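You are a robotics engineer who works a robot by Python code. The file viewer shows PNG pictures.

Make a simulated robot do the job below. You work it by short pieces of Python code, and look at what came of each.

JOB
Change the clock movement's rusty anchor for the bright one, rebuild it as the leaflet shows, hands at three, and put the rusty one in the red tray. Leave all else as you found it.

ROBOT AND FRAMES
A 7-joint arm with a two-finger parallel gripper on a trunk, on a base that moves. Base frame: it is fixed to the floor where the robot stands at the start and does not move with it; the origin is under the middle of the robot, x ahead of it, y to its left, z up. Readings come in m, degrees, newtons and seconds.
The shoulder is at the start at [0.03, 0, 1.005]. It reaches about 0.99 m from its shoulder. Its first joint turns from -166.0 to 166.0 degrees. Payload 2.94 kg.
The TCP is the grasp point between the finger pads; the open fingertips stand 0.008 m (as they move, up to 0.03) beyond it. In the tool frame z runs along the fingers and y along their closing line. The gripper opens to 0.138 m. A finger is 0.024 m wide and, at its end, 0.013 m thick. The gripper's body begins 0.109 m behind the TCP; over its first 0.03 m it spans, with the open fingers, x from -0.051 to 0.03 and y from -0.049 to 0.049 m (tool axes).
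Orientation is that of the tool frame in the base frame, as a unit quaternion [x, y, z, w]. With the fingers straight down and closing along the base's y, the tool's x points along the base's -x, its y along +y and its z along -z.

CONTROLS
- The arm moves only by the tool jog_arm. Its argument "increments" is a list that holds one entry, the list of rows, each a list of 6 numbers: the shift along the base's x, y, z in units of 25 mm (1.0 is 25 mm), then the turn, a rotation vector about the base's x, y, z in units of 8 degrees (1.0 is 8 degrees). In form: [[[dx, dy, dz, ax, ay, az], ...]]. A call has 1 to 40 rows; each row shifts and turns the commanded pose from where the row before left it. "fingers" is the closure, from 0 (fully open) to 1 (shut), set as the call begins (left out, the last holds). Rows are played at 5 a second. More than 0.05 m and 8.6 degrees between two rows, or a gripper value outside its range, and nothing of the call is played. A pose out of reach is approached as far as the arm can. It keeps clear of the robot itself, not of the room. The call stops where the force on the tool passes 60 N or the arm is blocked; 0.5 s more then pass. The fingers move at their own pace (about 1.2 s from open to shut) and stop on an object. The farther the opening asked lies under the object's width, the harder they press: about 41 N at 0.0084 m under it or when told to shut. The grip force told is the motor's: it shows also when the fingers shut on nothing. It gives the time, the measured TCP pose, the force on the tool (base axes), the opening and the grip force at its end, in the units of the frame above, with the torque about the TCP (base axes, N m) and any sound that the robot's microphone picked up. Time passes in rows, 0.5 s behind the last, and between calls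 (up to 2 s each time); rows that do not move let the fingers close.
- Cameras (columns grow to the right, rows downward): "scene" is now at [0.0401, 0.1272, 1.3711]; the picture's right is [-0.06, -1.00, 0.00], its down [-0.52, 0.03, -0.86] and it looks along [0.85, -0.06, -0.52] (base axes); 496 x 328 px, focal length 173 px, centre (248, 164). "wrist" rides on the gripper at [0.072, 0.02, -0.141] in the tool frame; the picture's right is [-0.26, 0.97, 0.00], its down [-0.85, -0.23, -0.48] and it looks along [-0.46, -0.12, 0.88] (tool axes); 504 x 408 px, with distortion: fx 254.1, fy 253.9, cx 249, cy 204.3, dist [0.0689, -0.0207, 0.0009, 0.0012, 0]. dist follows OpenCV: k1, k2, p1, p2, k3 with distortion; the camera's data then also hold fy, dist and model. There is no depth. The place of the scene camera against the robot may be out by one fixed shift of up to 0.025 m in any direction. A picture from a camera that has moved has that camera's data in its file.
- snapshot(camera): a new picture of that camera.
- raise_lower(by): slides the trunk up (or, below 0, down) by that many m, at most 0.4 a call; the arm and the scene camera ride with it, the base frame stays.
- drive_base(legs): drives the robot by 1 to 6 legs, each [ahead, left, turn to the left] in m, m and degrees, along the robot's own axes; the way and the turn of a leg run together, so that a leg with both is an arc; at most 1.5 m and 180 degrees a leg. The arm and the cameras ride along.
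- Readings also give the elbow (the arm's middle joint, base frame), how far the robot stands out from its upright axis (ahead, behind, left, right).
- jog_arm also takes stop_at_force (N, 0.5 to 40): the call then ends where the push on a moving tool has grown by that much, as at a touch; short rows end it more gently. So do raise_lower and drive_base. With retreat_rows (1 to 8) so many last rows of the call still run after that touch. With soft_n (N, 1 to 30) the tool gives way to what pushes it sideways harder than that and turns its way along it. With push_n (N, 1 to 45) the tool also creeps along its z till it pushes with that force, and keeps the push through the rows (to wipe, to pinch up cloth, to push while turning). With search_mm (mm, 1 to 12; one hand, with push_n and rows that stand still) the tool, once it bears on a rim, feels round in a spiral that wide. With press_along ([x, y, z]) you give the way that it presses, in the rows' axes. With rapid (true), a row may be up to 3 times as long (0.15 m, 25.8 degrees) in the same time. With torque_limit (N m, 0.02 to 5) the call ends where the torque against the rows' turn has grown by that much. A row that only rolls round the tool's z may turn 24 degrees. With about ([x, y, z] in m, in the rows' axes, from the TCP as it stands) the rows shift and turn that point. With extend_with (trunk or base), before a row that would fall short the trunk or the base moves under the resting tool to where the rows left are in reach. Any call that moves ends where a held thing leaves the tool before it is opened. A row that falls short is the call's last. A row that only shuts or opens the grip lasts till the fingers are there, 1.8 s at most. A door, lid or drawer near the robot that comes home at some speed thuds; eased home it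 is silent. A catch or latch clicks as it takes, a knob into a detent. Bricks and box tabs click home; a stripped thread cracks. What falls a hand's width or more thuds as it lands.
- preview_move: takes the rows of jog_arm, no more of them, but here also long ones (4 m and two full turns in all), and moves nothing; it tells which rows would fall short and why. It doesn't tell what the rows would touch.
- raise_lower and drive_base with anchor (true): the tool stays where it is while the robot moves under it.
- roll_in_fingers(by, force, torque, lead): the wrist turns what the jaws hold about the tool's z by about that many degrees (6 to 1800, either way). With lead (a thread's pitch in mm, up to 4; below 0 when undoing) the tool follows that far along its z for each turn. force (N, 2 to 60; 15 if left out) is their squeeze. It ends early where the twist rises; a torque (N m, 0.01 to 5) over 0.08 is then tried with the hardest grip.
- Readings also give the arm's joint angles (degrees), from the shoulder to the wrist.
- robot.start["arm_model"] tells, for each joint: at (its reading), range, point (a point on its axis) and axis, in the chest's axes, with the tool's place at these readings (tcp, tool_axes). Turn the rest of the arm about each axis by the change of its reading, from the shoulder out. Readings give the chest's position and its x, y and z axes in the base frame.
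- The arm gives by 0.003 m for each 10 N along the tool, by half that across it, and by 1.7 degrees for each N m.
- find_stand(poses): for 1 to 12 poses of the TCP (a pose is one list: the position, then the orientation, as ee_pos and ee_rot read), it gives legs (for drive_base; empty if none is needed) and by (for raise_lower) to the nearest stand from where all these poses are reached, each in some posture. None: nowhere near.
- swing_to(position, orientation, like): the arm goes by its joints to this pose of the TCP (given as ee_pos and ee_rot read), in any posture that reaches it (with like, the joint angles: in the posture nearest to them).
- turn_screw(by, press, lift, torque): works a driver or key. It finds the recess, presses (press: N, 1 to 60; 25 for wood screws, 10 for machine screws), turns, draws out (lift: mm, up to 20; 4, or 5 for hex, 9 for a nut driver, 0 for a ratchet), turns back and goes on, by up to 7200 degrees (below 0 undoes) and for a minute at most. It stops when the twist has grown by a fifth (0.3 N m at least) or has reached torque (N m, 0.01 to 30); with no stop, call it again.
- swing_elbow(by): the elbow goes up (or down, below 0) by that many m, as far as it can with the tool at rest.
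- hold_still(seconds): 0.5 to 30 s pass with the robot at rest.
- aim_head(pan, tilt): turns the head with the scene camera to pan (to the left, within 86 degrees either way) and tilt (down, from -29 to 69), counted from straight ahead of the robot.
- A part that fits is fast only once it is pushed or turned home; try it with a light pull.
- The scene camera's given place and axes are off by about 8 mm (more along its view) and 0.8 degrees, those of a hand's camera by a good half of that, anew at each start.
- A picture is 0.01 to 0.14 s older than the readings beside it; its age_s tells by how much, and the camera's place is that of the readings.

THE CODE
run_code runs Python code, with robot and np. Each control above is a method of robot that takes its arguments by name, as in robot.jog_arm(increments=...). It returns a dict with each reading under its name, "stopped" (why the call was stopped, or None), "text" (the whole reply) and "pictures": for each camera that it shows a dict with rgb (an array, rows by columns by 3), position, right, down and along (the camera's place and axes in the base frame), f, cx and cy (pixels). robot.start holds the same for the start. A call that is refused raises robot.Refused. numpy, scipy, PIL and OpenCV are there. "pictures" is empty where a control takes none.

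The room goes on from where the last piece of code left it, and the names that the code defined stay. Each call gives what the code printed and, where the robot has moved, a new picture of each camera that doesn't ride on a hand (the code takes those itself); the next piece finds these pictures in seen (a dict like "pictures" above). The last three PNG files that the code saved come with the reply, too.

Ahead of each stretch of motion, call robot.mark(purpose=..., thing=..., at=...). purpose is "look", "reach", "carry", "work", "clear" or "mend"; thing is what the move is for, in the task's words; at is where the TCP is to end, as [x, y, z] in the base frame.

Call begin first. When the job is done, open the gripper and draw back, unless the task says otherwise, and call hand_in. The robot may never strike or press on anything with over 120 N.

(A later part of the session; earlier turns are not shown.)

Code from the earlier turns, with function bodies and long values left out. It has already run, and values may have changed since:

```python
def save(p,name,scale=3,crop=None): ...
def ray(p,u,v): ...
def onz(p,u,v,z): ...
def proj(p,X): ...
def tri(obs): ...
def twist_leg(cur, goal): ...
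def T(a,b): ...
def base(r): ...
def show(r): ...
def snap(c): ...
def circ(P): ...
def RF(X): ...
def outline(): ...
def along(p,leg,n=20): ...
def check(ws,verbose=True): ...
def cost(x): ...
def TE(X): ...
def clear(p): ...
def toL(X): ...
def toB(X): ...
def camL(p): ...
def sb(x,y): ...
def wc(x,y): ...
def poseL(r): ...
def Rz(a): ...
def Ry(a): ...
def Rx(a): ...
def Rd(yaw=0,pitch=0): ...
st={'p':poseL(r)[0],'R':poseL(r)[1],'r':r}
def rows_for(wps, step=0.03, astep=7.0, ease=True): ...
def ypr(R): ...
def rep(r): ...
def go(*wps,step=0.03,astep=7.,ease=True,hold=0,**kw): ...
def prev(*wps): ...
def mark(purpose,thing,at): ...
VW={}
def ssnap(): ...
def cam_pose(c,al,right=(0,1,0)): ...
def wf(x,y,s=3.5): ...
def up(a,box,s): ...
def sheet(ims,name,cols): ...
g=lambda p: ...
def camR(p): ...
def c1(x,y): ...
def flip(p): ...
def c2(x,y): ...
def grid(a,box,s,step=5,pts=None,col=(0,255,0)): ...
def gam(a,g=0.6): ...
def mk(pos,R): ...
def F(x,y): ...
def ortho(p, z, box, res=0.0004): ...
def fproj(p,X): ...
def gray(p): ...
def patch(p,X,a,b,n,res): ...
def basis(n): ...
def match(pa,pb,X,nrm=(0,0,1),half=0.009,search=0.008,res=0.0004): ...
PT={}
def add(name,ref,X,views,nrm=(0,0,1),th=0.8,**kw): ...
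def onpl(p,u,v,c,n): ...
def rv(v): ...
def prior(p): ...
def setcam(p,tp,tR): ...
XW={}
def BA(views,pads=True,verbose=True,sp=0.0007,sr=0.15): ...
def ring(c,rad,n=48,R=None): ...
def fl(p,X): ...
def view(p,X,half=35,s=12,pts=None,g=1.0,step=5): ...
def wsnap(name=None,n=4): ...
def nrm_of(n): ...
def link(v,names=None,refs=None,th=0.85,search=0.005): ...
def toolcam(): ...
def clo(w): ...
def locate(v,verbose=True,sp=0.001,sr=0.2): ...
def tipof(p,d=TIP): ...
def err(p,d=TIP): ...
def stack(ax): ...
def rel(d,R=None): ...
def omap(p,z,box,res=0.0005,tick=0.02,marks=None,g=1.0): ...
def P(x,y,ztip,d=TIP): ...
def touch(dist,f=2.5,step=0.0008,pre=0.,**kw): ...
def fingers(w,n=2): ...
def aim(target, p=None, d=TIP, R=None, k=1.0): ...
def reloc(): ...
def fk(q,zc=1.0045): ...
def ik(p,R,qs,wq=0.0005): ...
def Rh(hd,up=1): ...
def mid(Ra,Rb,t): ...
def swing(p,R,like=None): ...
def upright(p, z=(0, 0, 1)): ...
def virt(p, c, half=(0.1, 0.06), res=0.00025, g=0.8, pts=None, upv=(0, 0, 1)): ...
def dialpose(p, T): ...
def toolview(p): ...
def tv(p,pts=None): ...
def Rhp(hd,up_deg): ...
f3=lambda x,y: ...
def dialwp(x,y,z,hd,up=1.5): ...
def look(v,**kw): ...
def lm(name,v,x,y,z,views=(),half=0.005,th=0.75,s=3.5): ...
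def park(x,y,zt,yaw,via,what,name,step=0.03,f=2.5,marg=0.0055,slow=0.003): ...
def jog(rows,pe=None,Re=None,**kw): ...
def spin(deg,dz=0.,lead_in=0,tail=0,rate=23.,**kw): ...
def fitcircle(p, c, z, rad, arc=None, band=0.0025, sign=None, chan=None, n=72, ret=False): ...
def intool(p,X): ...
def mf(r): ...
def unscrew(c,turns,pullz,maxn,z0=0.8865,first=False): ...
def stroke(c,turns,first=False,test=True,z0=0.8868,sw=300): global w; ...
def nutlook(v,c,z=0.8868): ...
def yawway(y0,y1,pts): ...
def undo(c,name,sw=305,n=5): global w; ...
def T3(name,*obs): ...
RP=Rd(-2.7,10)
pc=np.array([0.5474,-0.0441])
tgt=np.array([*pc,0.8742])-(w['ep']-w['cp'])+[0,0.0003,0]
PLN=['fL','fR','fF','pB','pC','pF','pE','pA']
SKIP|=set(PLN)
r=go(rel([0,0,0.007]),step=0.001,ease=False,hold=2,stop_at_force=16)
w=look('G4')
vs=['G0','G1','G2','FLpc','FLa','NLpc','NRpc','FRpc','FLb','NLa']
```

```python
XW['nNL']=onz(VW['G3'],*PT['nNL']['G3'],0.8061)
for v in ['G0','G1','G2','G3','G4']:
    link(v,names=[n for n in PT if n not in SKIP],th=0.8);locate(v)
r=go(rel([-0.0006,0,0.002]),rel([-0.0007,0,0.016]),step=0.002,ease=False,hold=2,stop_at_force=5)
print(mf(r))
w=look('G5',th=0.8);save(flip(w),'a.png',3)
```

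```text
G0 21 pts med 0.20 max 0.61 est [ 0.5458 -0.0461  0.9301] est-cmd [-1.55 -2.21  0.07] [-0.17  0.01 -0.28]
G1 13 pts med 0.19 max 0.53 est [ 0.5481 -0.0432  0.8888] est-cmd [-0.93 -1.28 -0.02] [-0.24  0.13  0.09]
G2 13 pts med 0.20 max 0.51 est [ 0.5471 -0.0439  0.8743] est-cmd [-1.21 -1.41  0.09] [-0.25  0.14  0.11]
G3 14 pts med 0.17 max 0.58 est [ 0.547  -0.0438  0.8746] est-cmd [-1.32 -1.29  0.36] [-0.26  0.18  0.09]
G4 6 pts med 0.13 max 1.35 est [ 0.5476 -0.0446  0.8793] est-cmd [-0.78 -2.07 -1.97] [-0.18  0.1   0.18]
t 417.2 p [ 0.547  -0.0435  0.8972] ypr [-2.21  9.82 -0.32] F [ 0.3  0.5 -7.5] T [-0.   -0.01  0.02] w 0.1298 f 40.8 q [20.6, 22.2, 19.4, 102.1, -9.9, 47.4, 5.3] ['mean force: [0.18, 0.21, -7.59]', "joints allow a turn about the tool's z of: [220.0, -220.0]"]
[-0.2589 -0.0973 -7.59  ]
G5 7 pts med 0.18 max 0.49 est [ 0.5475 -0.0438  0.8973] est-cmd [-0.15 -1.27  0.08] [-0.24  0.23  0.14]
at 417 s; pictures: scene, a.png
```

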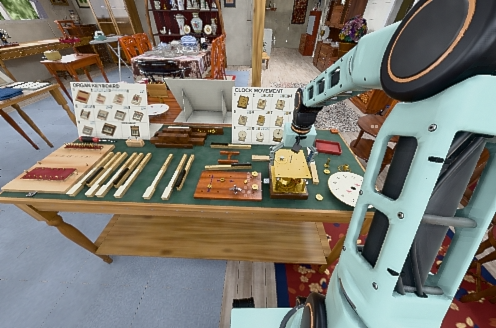

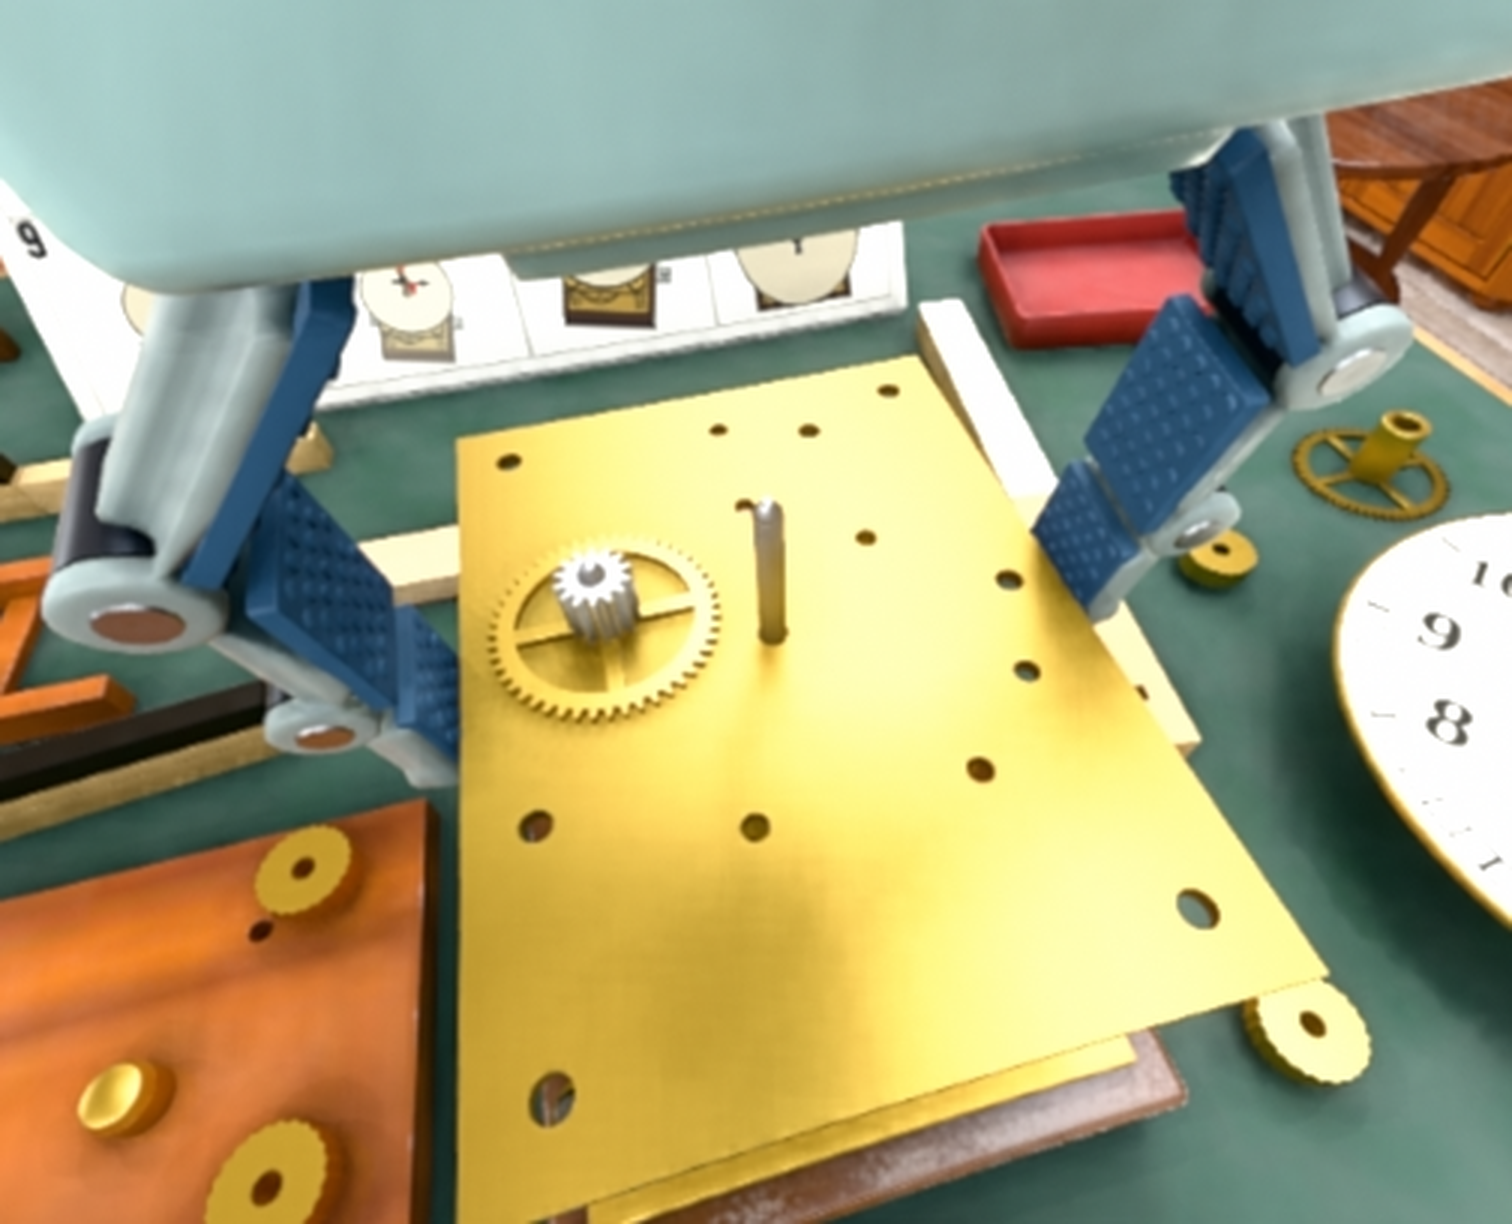

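```python
print('arbor top check',onz(w,*wf(768,505,3),0.9355))
r=go(rel([-0.0004,0,0.008]),rel([-0.0004,0.0002,0.05]),step=0.005,hold=2,stop_at_force=3.5)
print(mf(r))
w=look('G6',th=0.8);save(flip(w),'a.png',3)
prev(([0.548,-0.04,0.965],RP),([0.57,0.06,0.965],RP),([0.625,0.18,0.925],Rd(-1,10)),([0.68,0.262,0.865],Rd(0,10)),([0.695,0.277,0.83],Rd(0,10)),([0.695,0.277,0.803],Rd(0,10)))
```

```text
arbor top check [ 0.5468 -0.0437  0.9355]
t 420.4 p [ 0.5473 -0.0444  0.9462] ypr [-2.21  9.82 -0.32] F [ 0.7  1.2 -7.6] T [ 0.02  0.01 -0.02] w 0.1298 f 40.8 q [21.1, 18.8, 19.9, 98.1, -8.0, 54.5, 3.7] ['mean force: [-0.03, -0.03, -7.42]', "joints allow a turn about the tool's z of: [180.0, -210.0]"]
[ 0.0407  0.0118 -7.42  ]
G6 12 pts med 0.21 max 0.58 est [ 0.5468 -0.0434  0.9465] est-cmd [-0.39 -1.09 -0.7 ] [-0.24  0.15  0.09]
every row is in reach
at 420 s; pictures: scene, a.png
```

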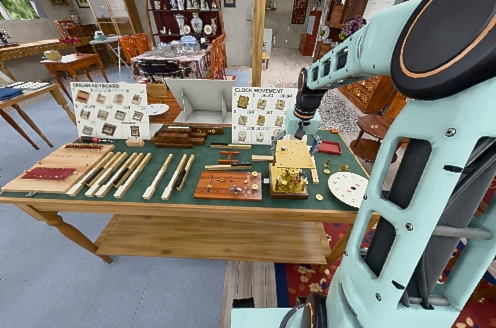

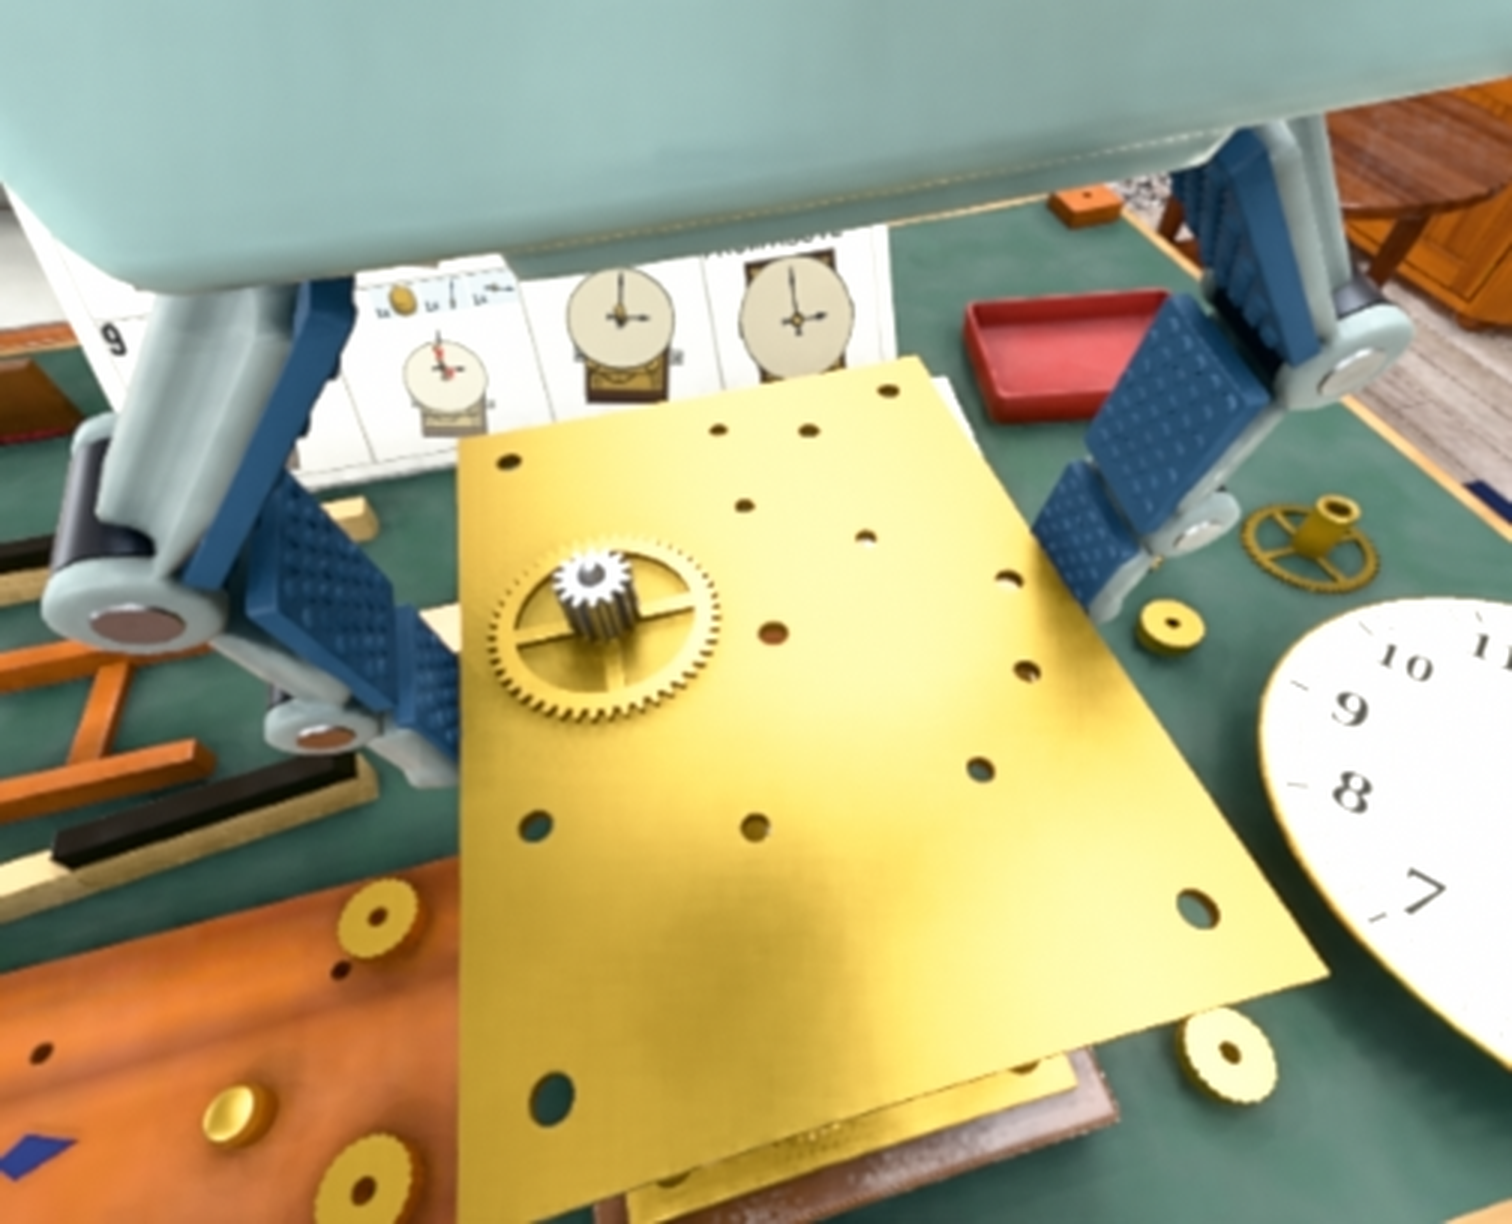

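```python
cor=[(0.695+a*0.086,0.277+b*0.065) for a in (-1,1) for b in (-1,1)]+[(0.695+a*0.012,0.277+b*c) for a in (-1,1) for b in (-1,1) for c in (0.065,0.083)]
ims=[omap(VW[v],0.7986,(0.58,0.86,0.10,0.42),0.0005,0.02,marks=cor) for v in ['B4','B5','HRpa','B1']]
sheet(ims,'a.png',2)
```

```text
at 420 s; pictures: a.png
```

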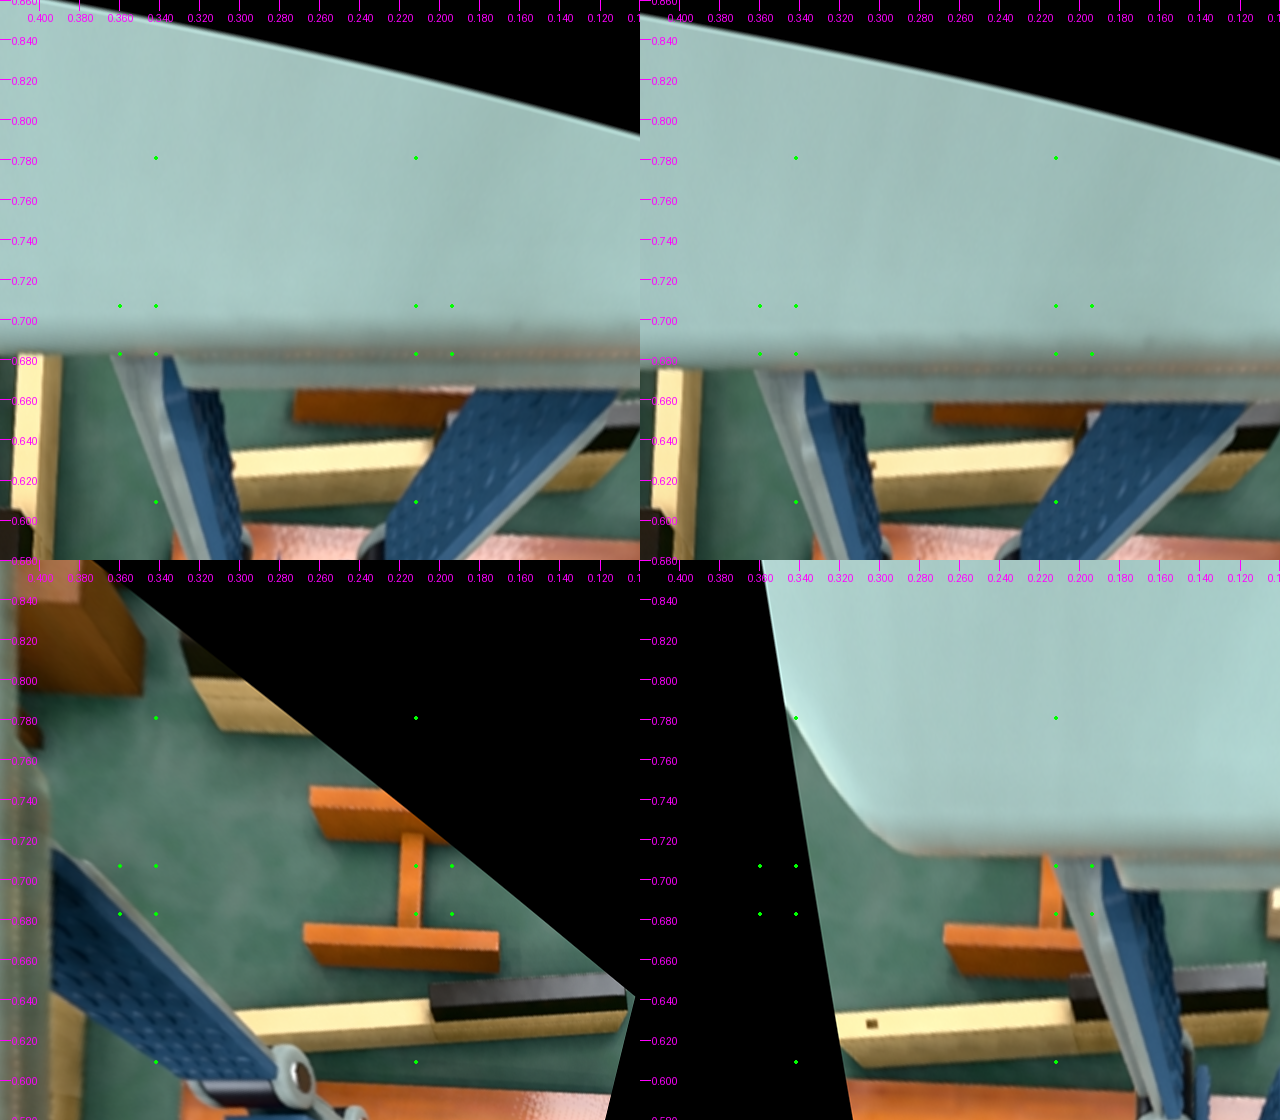

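```python
PLATE_OFF=(st['p'].copy(),st['R'].copy())
R1=Rd(-2.45,10);R2=Rd(0.2,10)
r=go(([0.548,-0.038,0.963],R1),([0.552,-0.015,0.968],R1),([0.57,0.06,0.965],R1),([0.625,0.18,0.925],mid(R1,R2,0.6)),([0.678,0.26,0.868],R2),([0.693,0.276,0.838],R2),([0.6955,0.278,0.815],R2),step=0.022,hold=2)
print(mf(r))
w=look('G7',th=0.8);save(flip(w),'a.png',3)
```

```text
t 425.7 p [0.6945 0.2763 0.815 ] ypr [ 0.17 10.19 -0.02] F [ 0.1 -0.3 -7.5] T [-0.02  0.05  0.01] w 0.1298 f 41.3 q [-17.0, 61.8, 18.5, 45.8, -22.5, 65.7, 32.5] ['mean force: [0.1, 0.33, -7.58]', "joints allow a turn about the tool's z of: [150.0, -210.0]"]
[-0.2466 -0.241  -7.58  ]
G7 2 pts med 0.18 max 0.28 est [0.6957 0.2754 0.8149] est-cmd [ 0.19 -2.6  -0.08] [ 0.07 -0.25 -0.24]
at 426 s; pictures: scene, a.png
```

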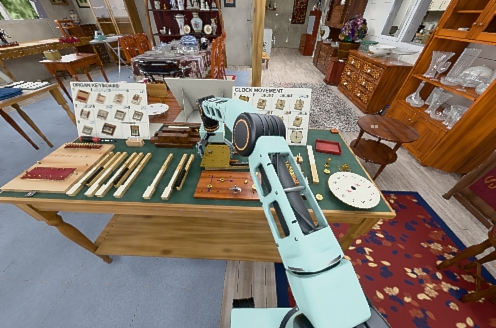

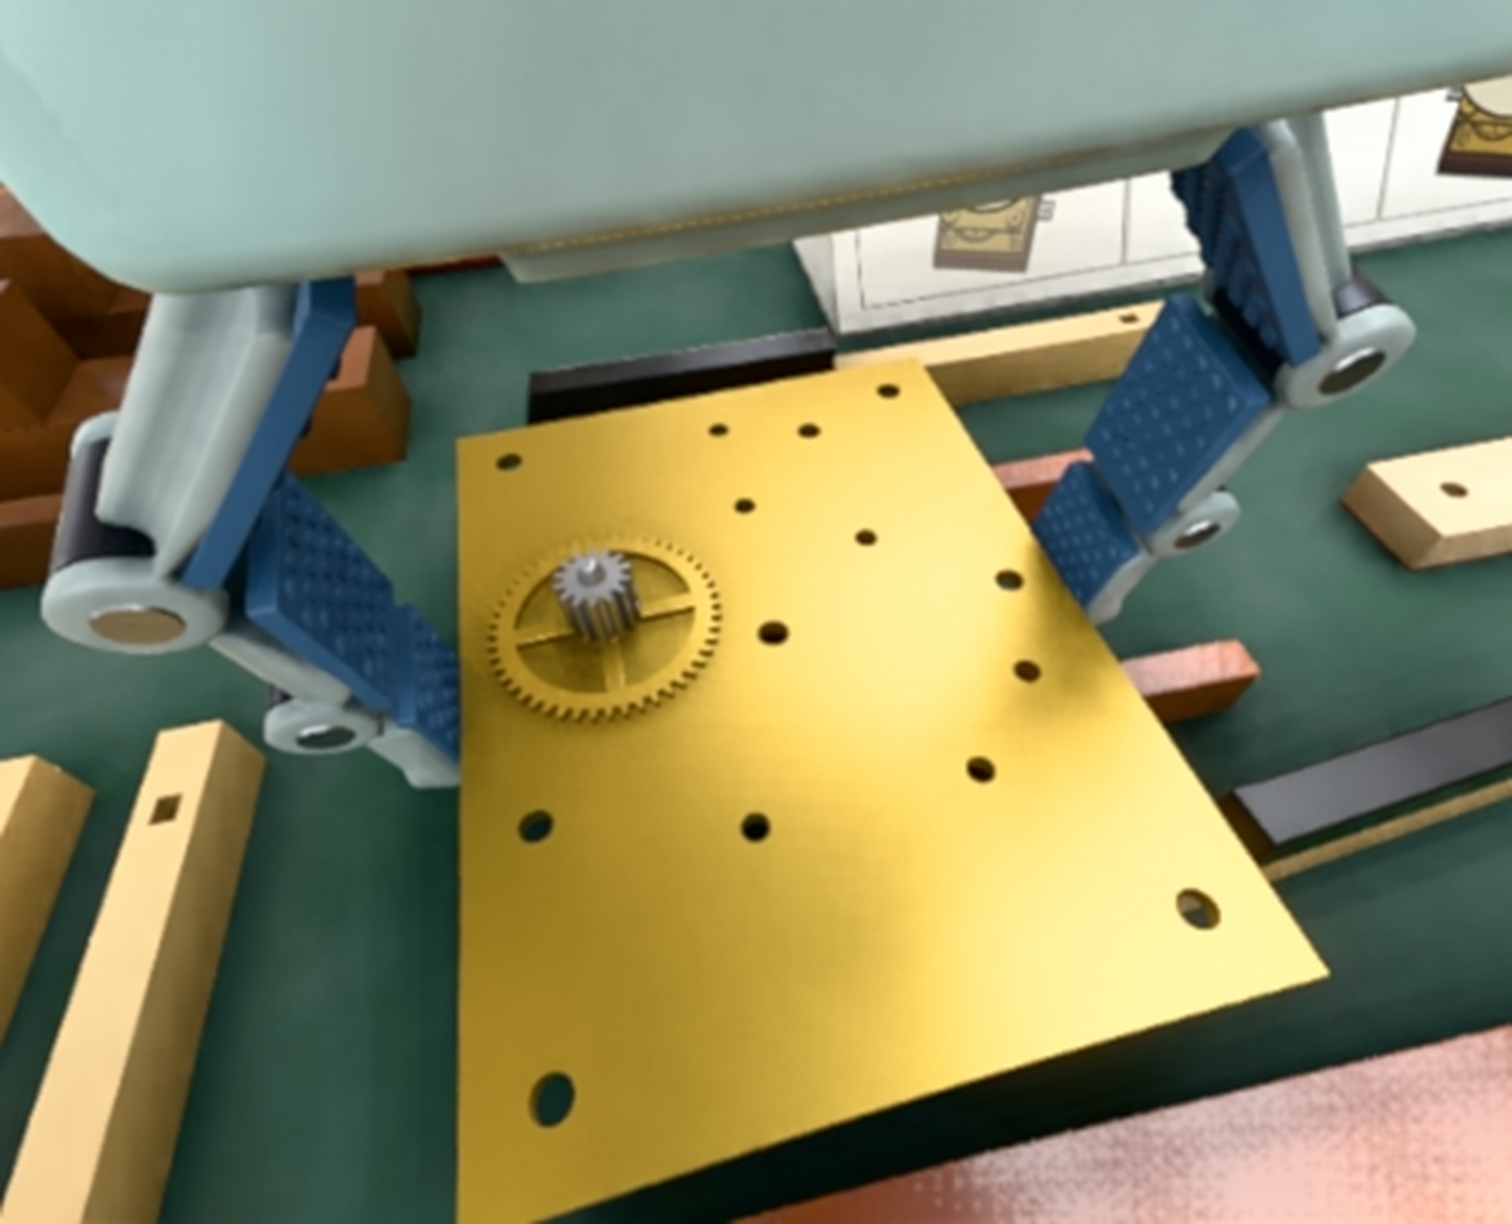

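```python
print(onz(w,*wf(1277,842,3),0.809),onz(w,*wf(1233,790,3),0.809),onz(w,*wf(1328,972,3),0.8138),onz(w,*wf(1120,660,3),0.8138))
r=touch(0.016,f=5,pre=0.007)
print(mf(r))
w=look('G8',th=0.8);save(flip(w),'a.png',3)
```

```text
[0.6311 0.2015 0.809 ] [0.6414 0.2026 0.809 ] [0.6108 0.2109 0.8138] [0.6701 0.2096 0.8138]
t 429.2 p [0.6932 0.2769 0.802 ] ypr [ 0.04  9.54 -0.2 ] F [ 0.2 -0.5 -6.4] T [ 0.    0.09 -0.01] w 0.1298 f 40.8 q [-17.2, 63.1, 18.2, 45.2, -22.4, 65.5, 32.4] ["joints allow a turn about the tool's z of: [150.0, -210.0]", "stopped in row 14: the force on the tool changed by as much as was asked; the commanded pose now lies on the row's line, as far along as the tool got"]
[ 0.206  -0.4556 -6.4   ]
G8 1 pts med 0.03 max 0.03 est [0.6939 0.2762 0.8026] est-cmd [-1.63 -1.81  0.65] [-0.13  0.09 -0.23]
at 429 s; pictures: scene, a.png
```

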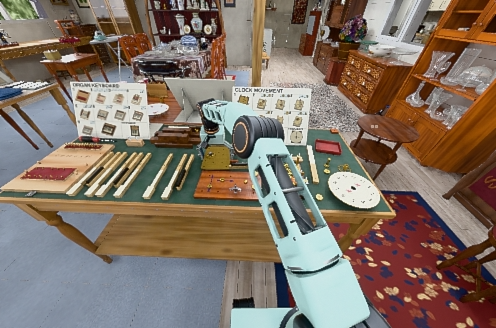

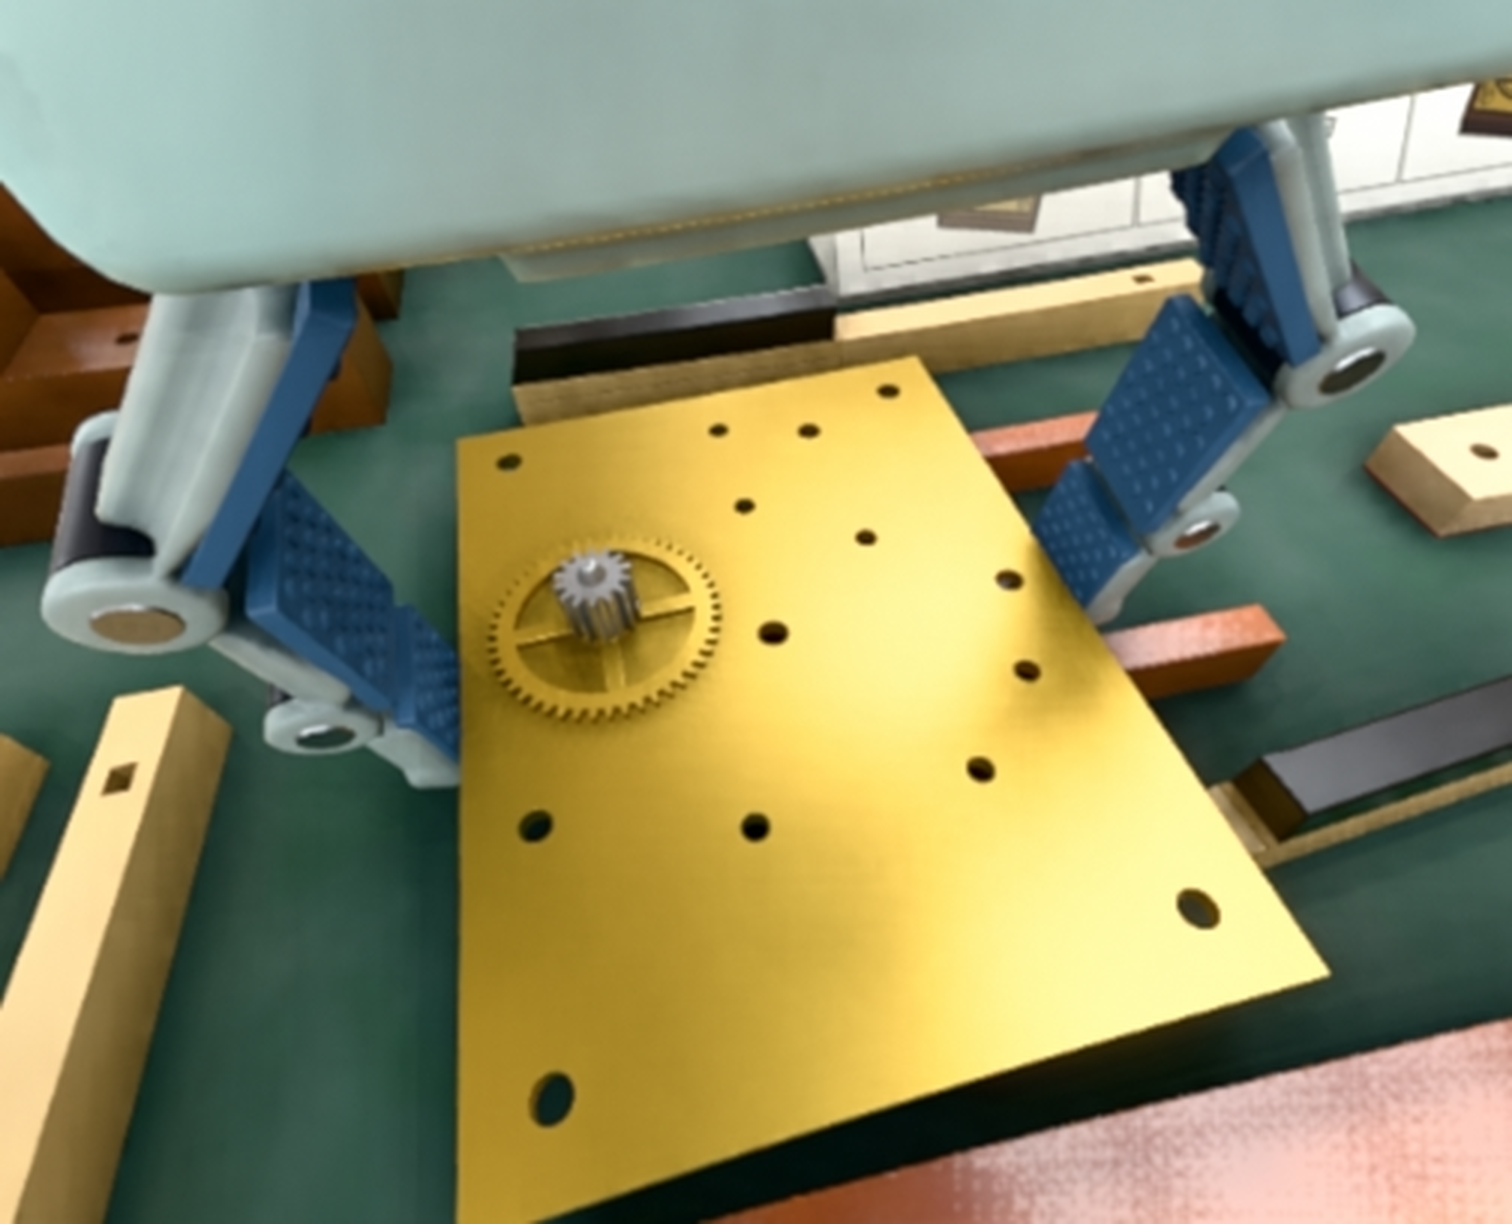

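```python
r=go(rel([0,0,-0.0014]),step=0.0007,ease=False,hold=2)
print(mf(r))
w=look('G8b',th=0.8)
```

```text
t 430.0 p [0.6932 0.2769 0.802 ] ypr [ 0.04  9.54 -0.2 ] F [ 0.6  0.7 -2.6] T [-0.    0.23  0.  ] w 0.1298 f 41.0 q [-17.2, 63.1, 18.2, 45.2, -22.4, 65.5, 32.4] ['mean force: [-0.48, -0.04, -2.99]', "joints allow a turn about the tool's z of: [150.0, -210.0]"]
[ 0.4399 -0.1962 -2.99  ]
G8b 1 pts med 0.04 max 0.04 est [0.694  0.276  0.8024] est-cmd [-1.46 -2.04  1.76] [-0.19  0.05 -0.23]
at 430 s; pictures: scene
```

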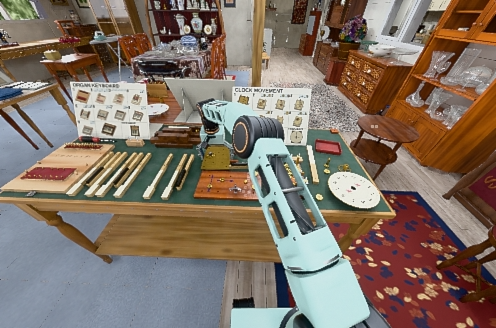

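```python
PLATE_PARK=(st['p'].copy(),st['R'].copy())
mark('clear','front plate',[0.68,0.27,0.87])
r=jog([[0.]*6]*3,st['p'],st['R'],fingers=0.0)
w=look('G9',th=0.8);save(flip(w),'a.png',3)
```

```text
t 432.0 p [0.6936 0.2765 0.8011] ypr [ 0.15  9.68 -0.13] F [-0.1  0.6 -0.8] T [ 0.   -0.04 -0.01] w 0.1378 f 0.1 q [-17.2, 63.1, 18.1, 45.5, -22.4, 65.2, 32.5] ['mean force: [0.04, -0.04, -0.78]', "joints allow a turn about the tool's z of: [150.0, -210.0]"]
G9 1 pts med 0.03 max 0.03 est [0.694  0.2759 0.8016] est-cmd [-1.55 -2.12  0.96] [-0.12  0.04 -0.21]
at 432 s; pictures: scene, a.png
```

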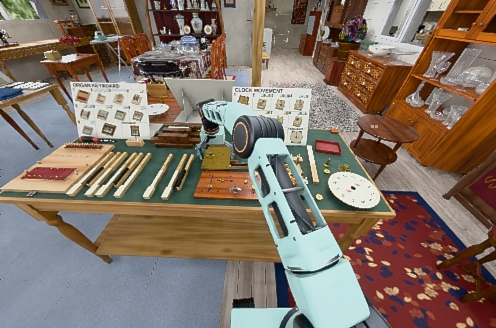

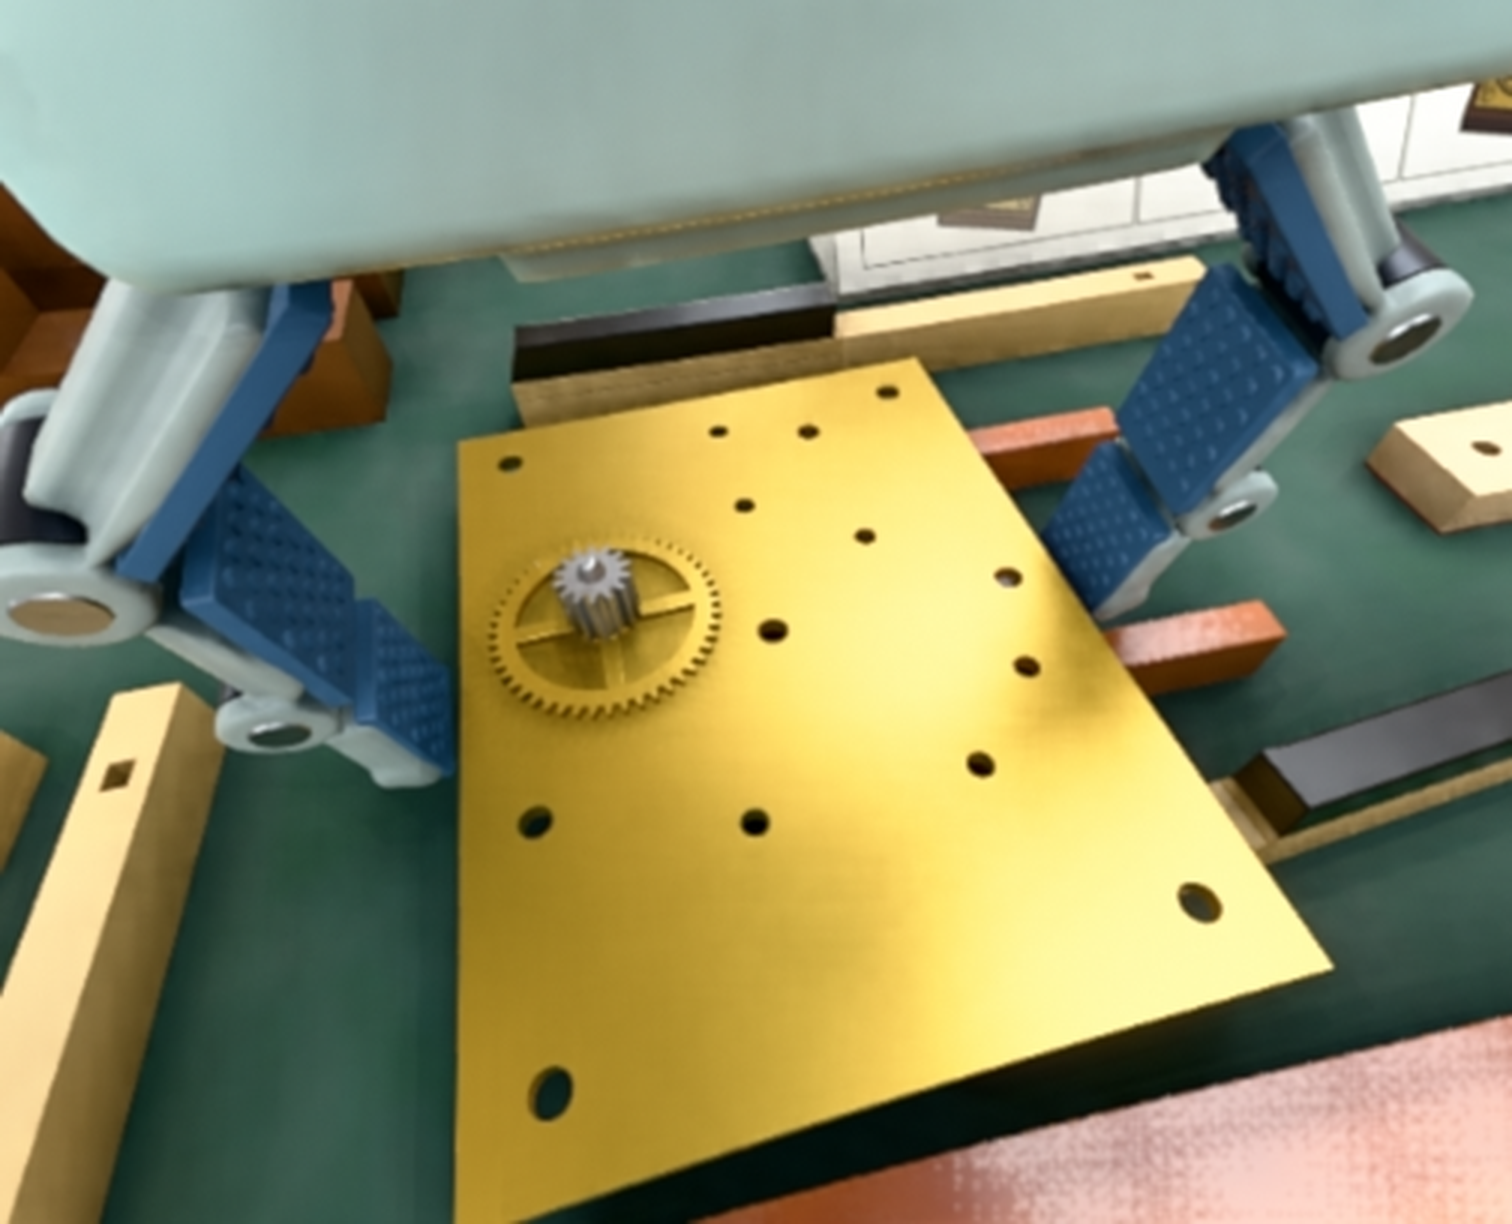

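```python
r=go(rel([-0.001,0,0.02]),rel([-0.006,-0.002,0.045]),step=0.015,ease=False)
w=look('G10',th=0.8)
mark('reach','rusty anchor',P(0.617,-0.05,0.86))
r=go(([0.665,0.235,0.895],Rd(0,9)),([0.625,0.10,0.965],Rd(0,4)),([0.605,-0.01,0.975],Rd(-2,0)),([0.605,-0.048,0.962],Rd(-2.7,0)),step=0.035,hold=1,fingers=clo(0.085))
w=look('H0',th=0.8);save(flip(w),'a.png',3)
```

```text
t 433.3 p [0.6882 0.2741 0.8448] ypr [ 0.04 10.15 -0.12] F [-0.8  0.4 -0.2] T [-0.02  0.05  0.  ] w 0.1378 f 0.1 q [-17.1, 58.9, 18.2, 46.4, -21.7, 67.9, 32.3] ["joints allow a turn about the tool's z of: [150.0, -210.0]"]
G10 2 pts med 0.11 max 0.16 est [0.6896 0.274  0.8454] est-cmd [ 0.06 -2.04 -0.16] [-0.03 -0.22 -0.23]
t 436.4 p [ 0.6048 -0.0492  0.9611] ypr [-2.67 -0.16 -0.2 ] F [-0.1 -0.   0. ] T [0.   0.   0.04] w 0.0854 f 0.1 q [16.5, 35.2, 19.4, 69.8, -11.6, 76.9, 5.0] ["joints allow a turn about the tool's z of: [180.0, -200.0]"]
H0 18 pts med 0.15 max 1.89 est [ 0.6045 -0.0493  0.961 ] est-cmd [-0.54 -1.28 -1.02] [-0.27  0.03 -0.05]
at 436 s; pictures: scene, a.png
```

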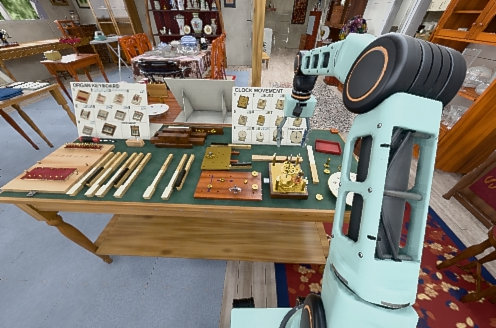

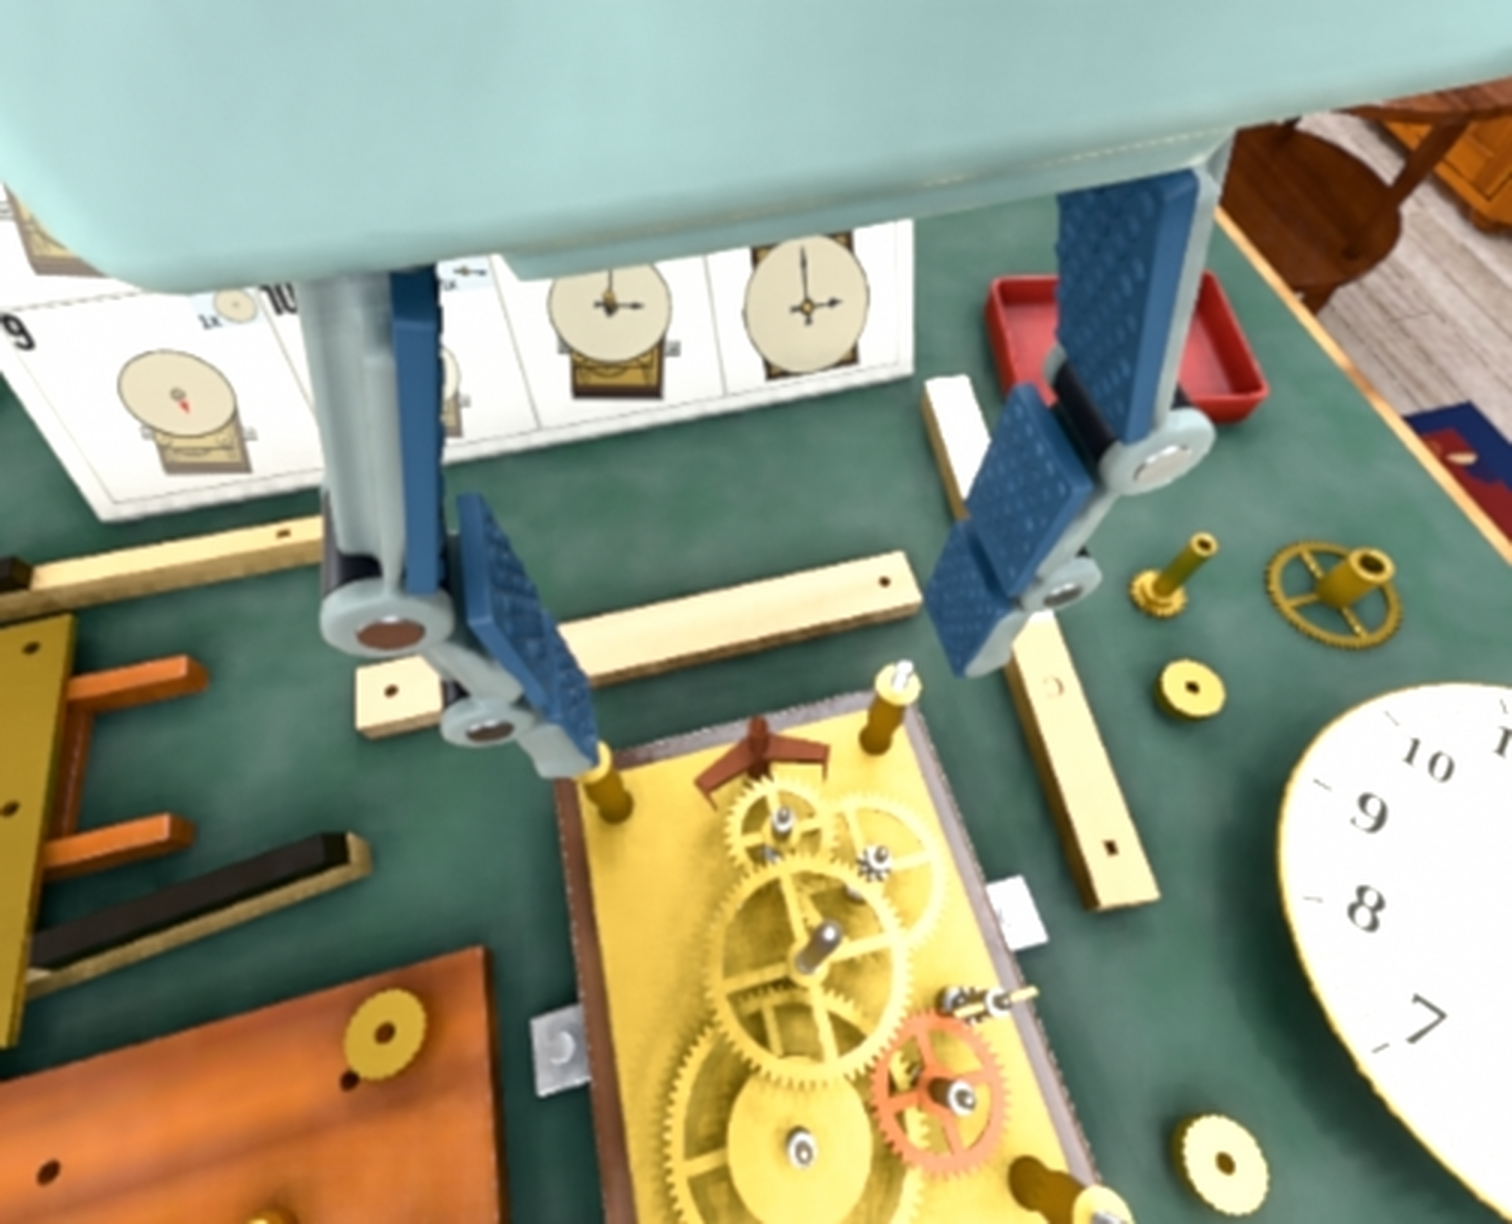

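```python
view(w,[0.605,-0.05,0.85],42,14).save('a.png')
omap(w,0.849,(0.55,0.65,-0.11,0.01),0.00011,0.01).save('b.png')
print(onz(w,*wf(758,722,3),0.8745))
# earlier views of the bright anchor
ims=[view(VW[v],[0.472,0.1748,0.825],30,9) for v in ['B1','B2','B3','B4','HRpa','NLpa','NLpc','FLpa','FLpc']]
sheet(ims,'c.png',3)
```

```text
[ 0.6164 -0.0499  0.8745]
at 436 s; pictures: a.png, b.png, c.png
```

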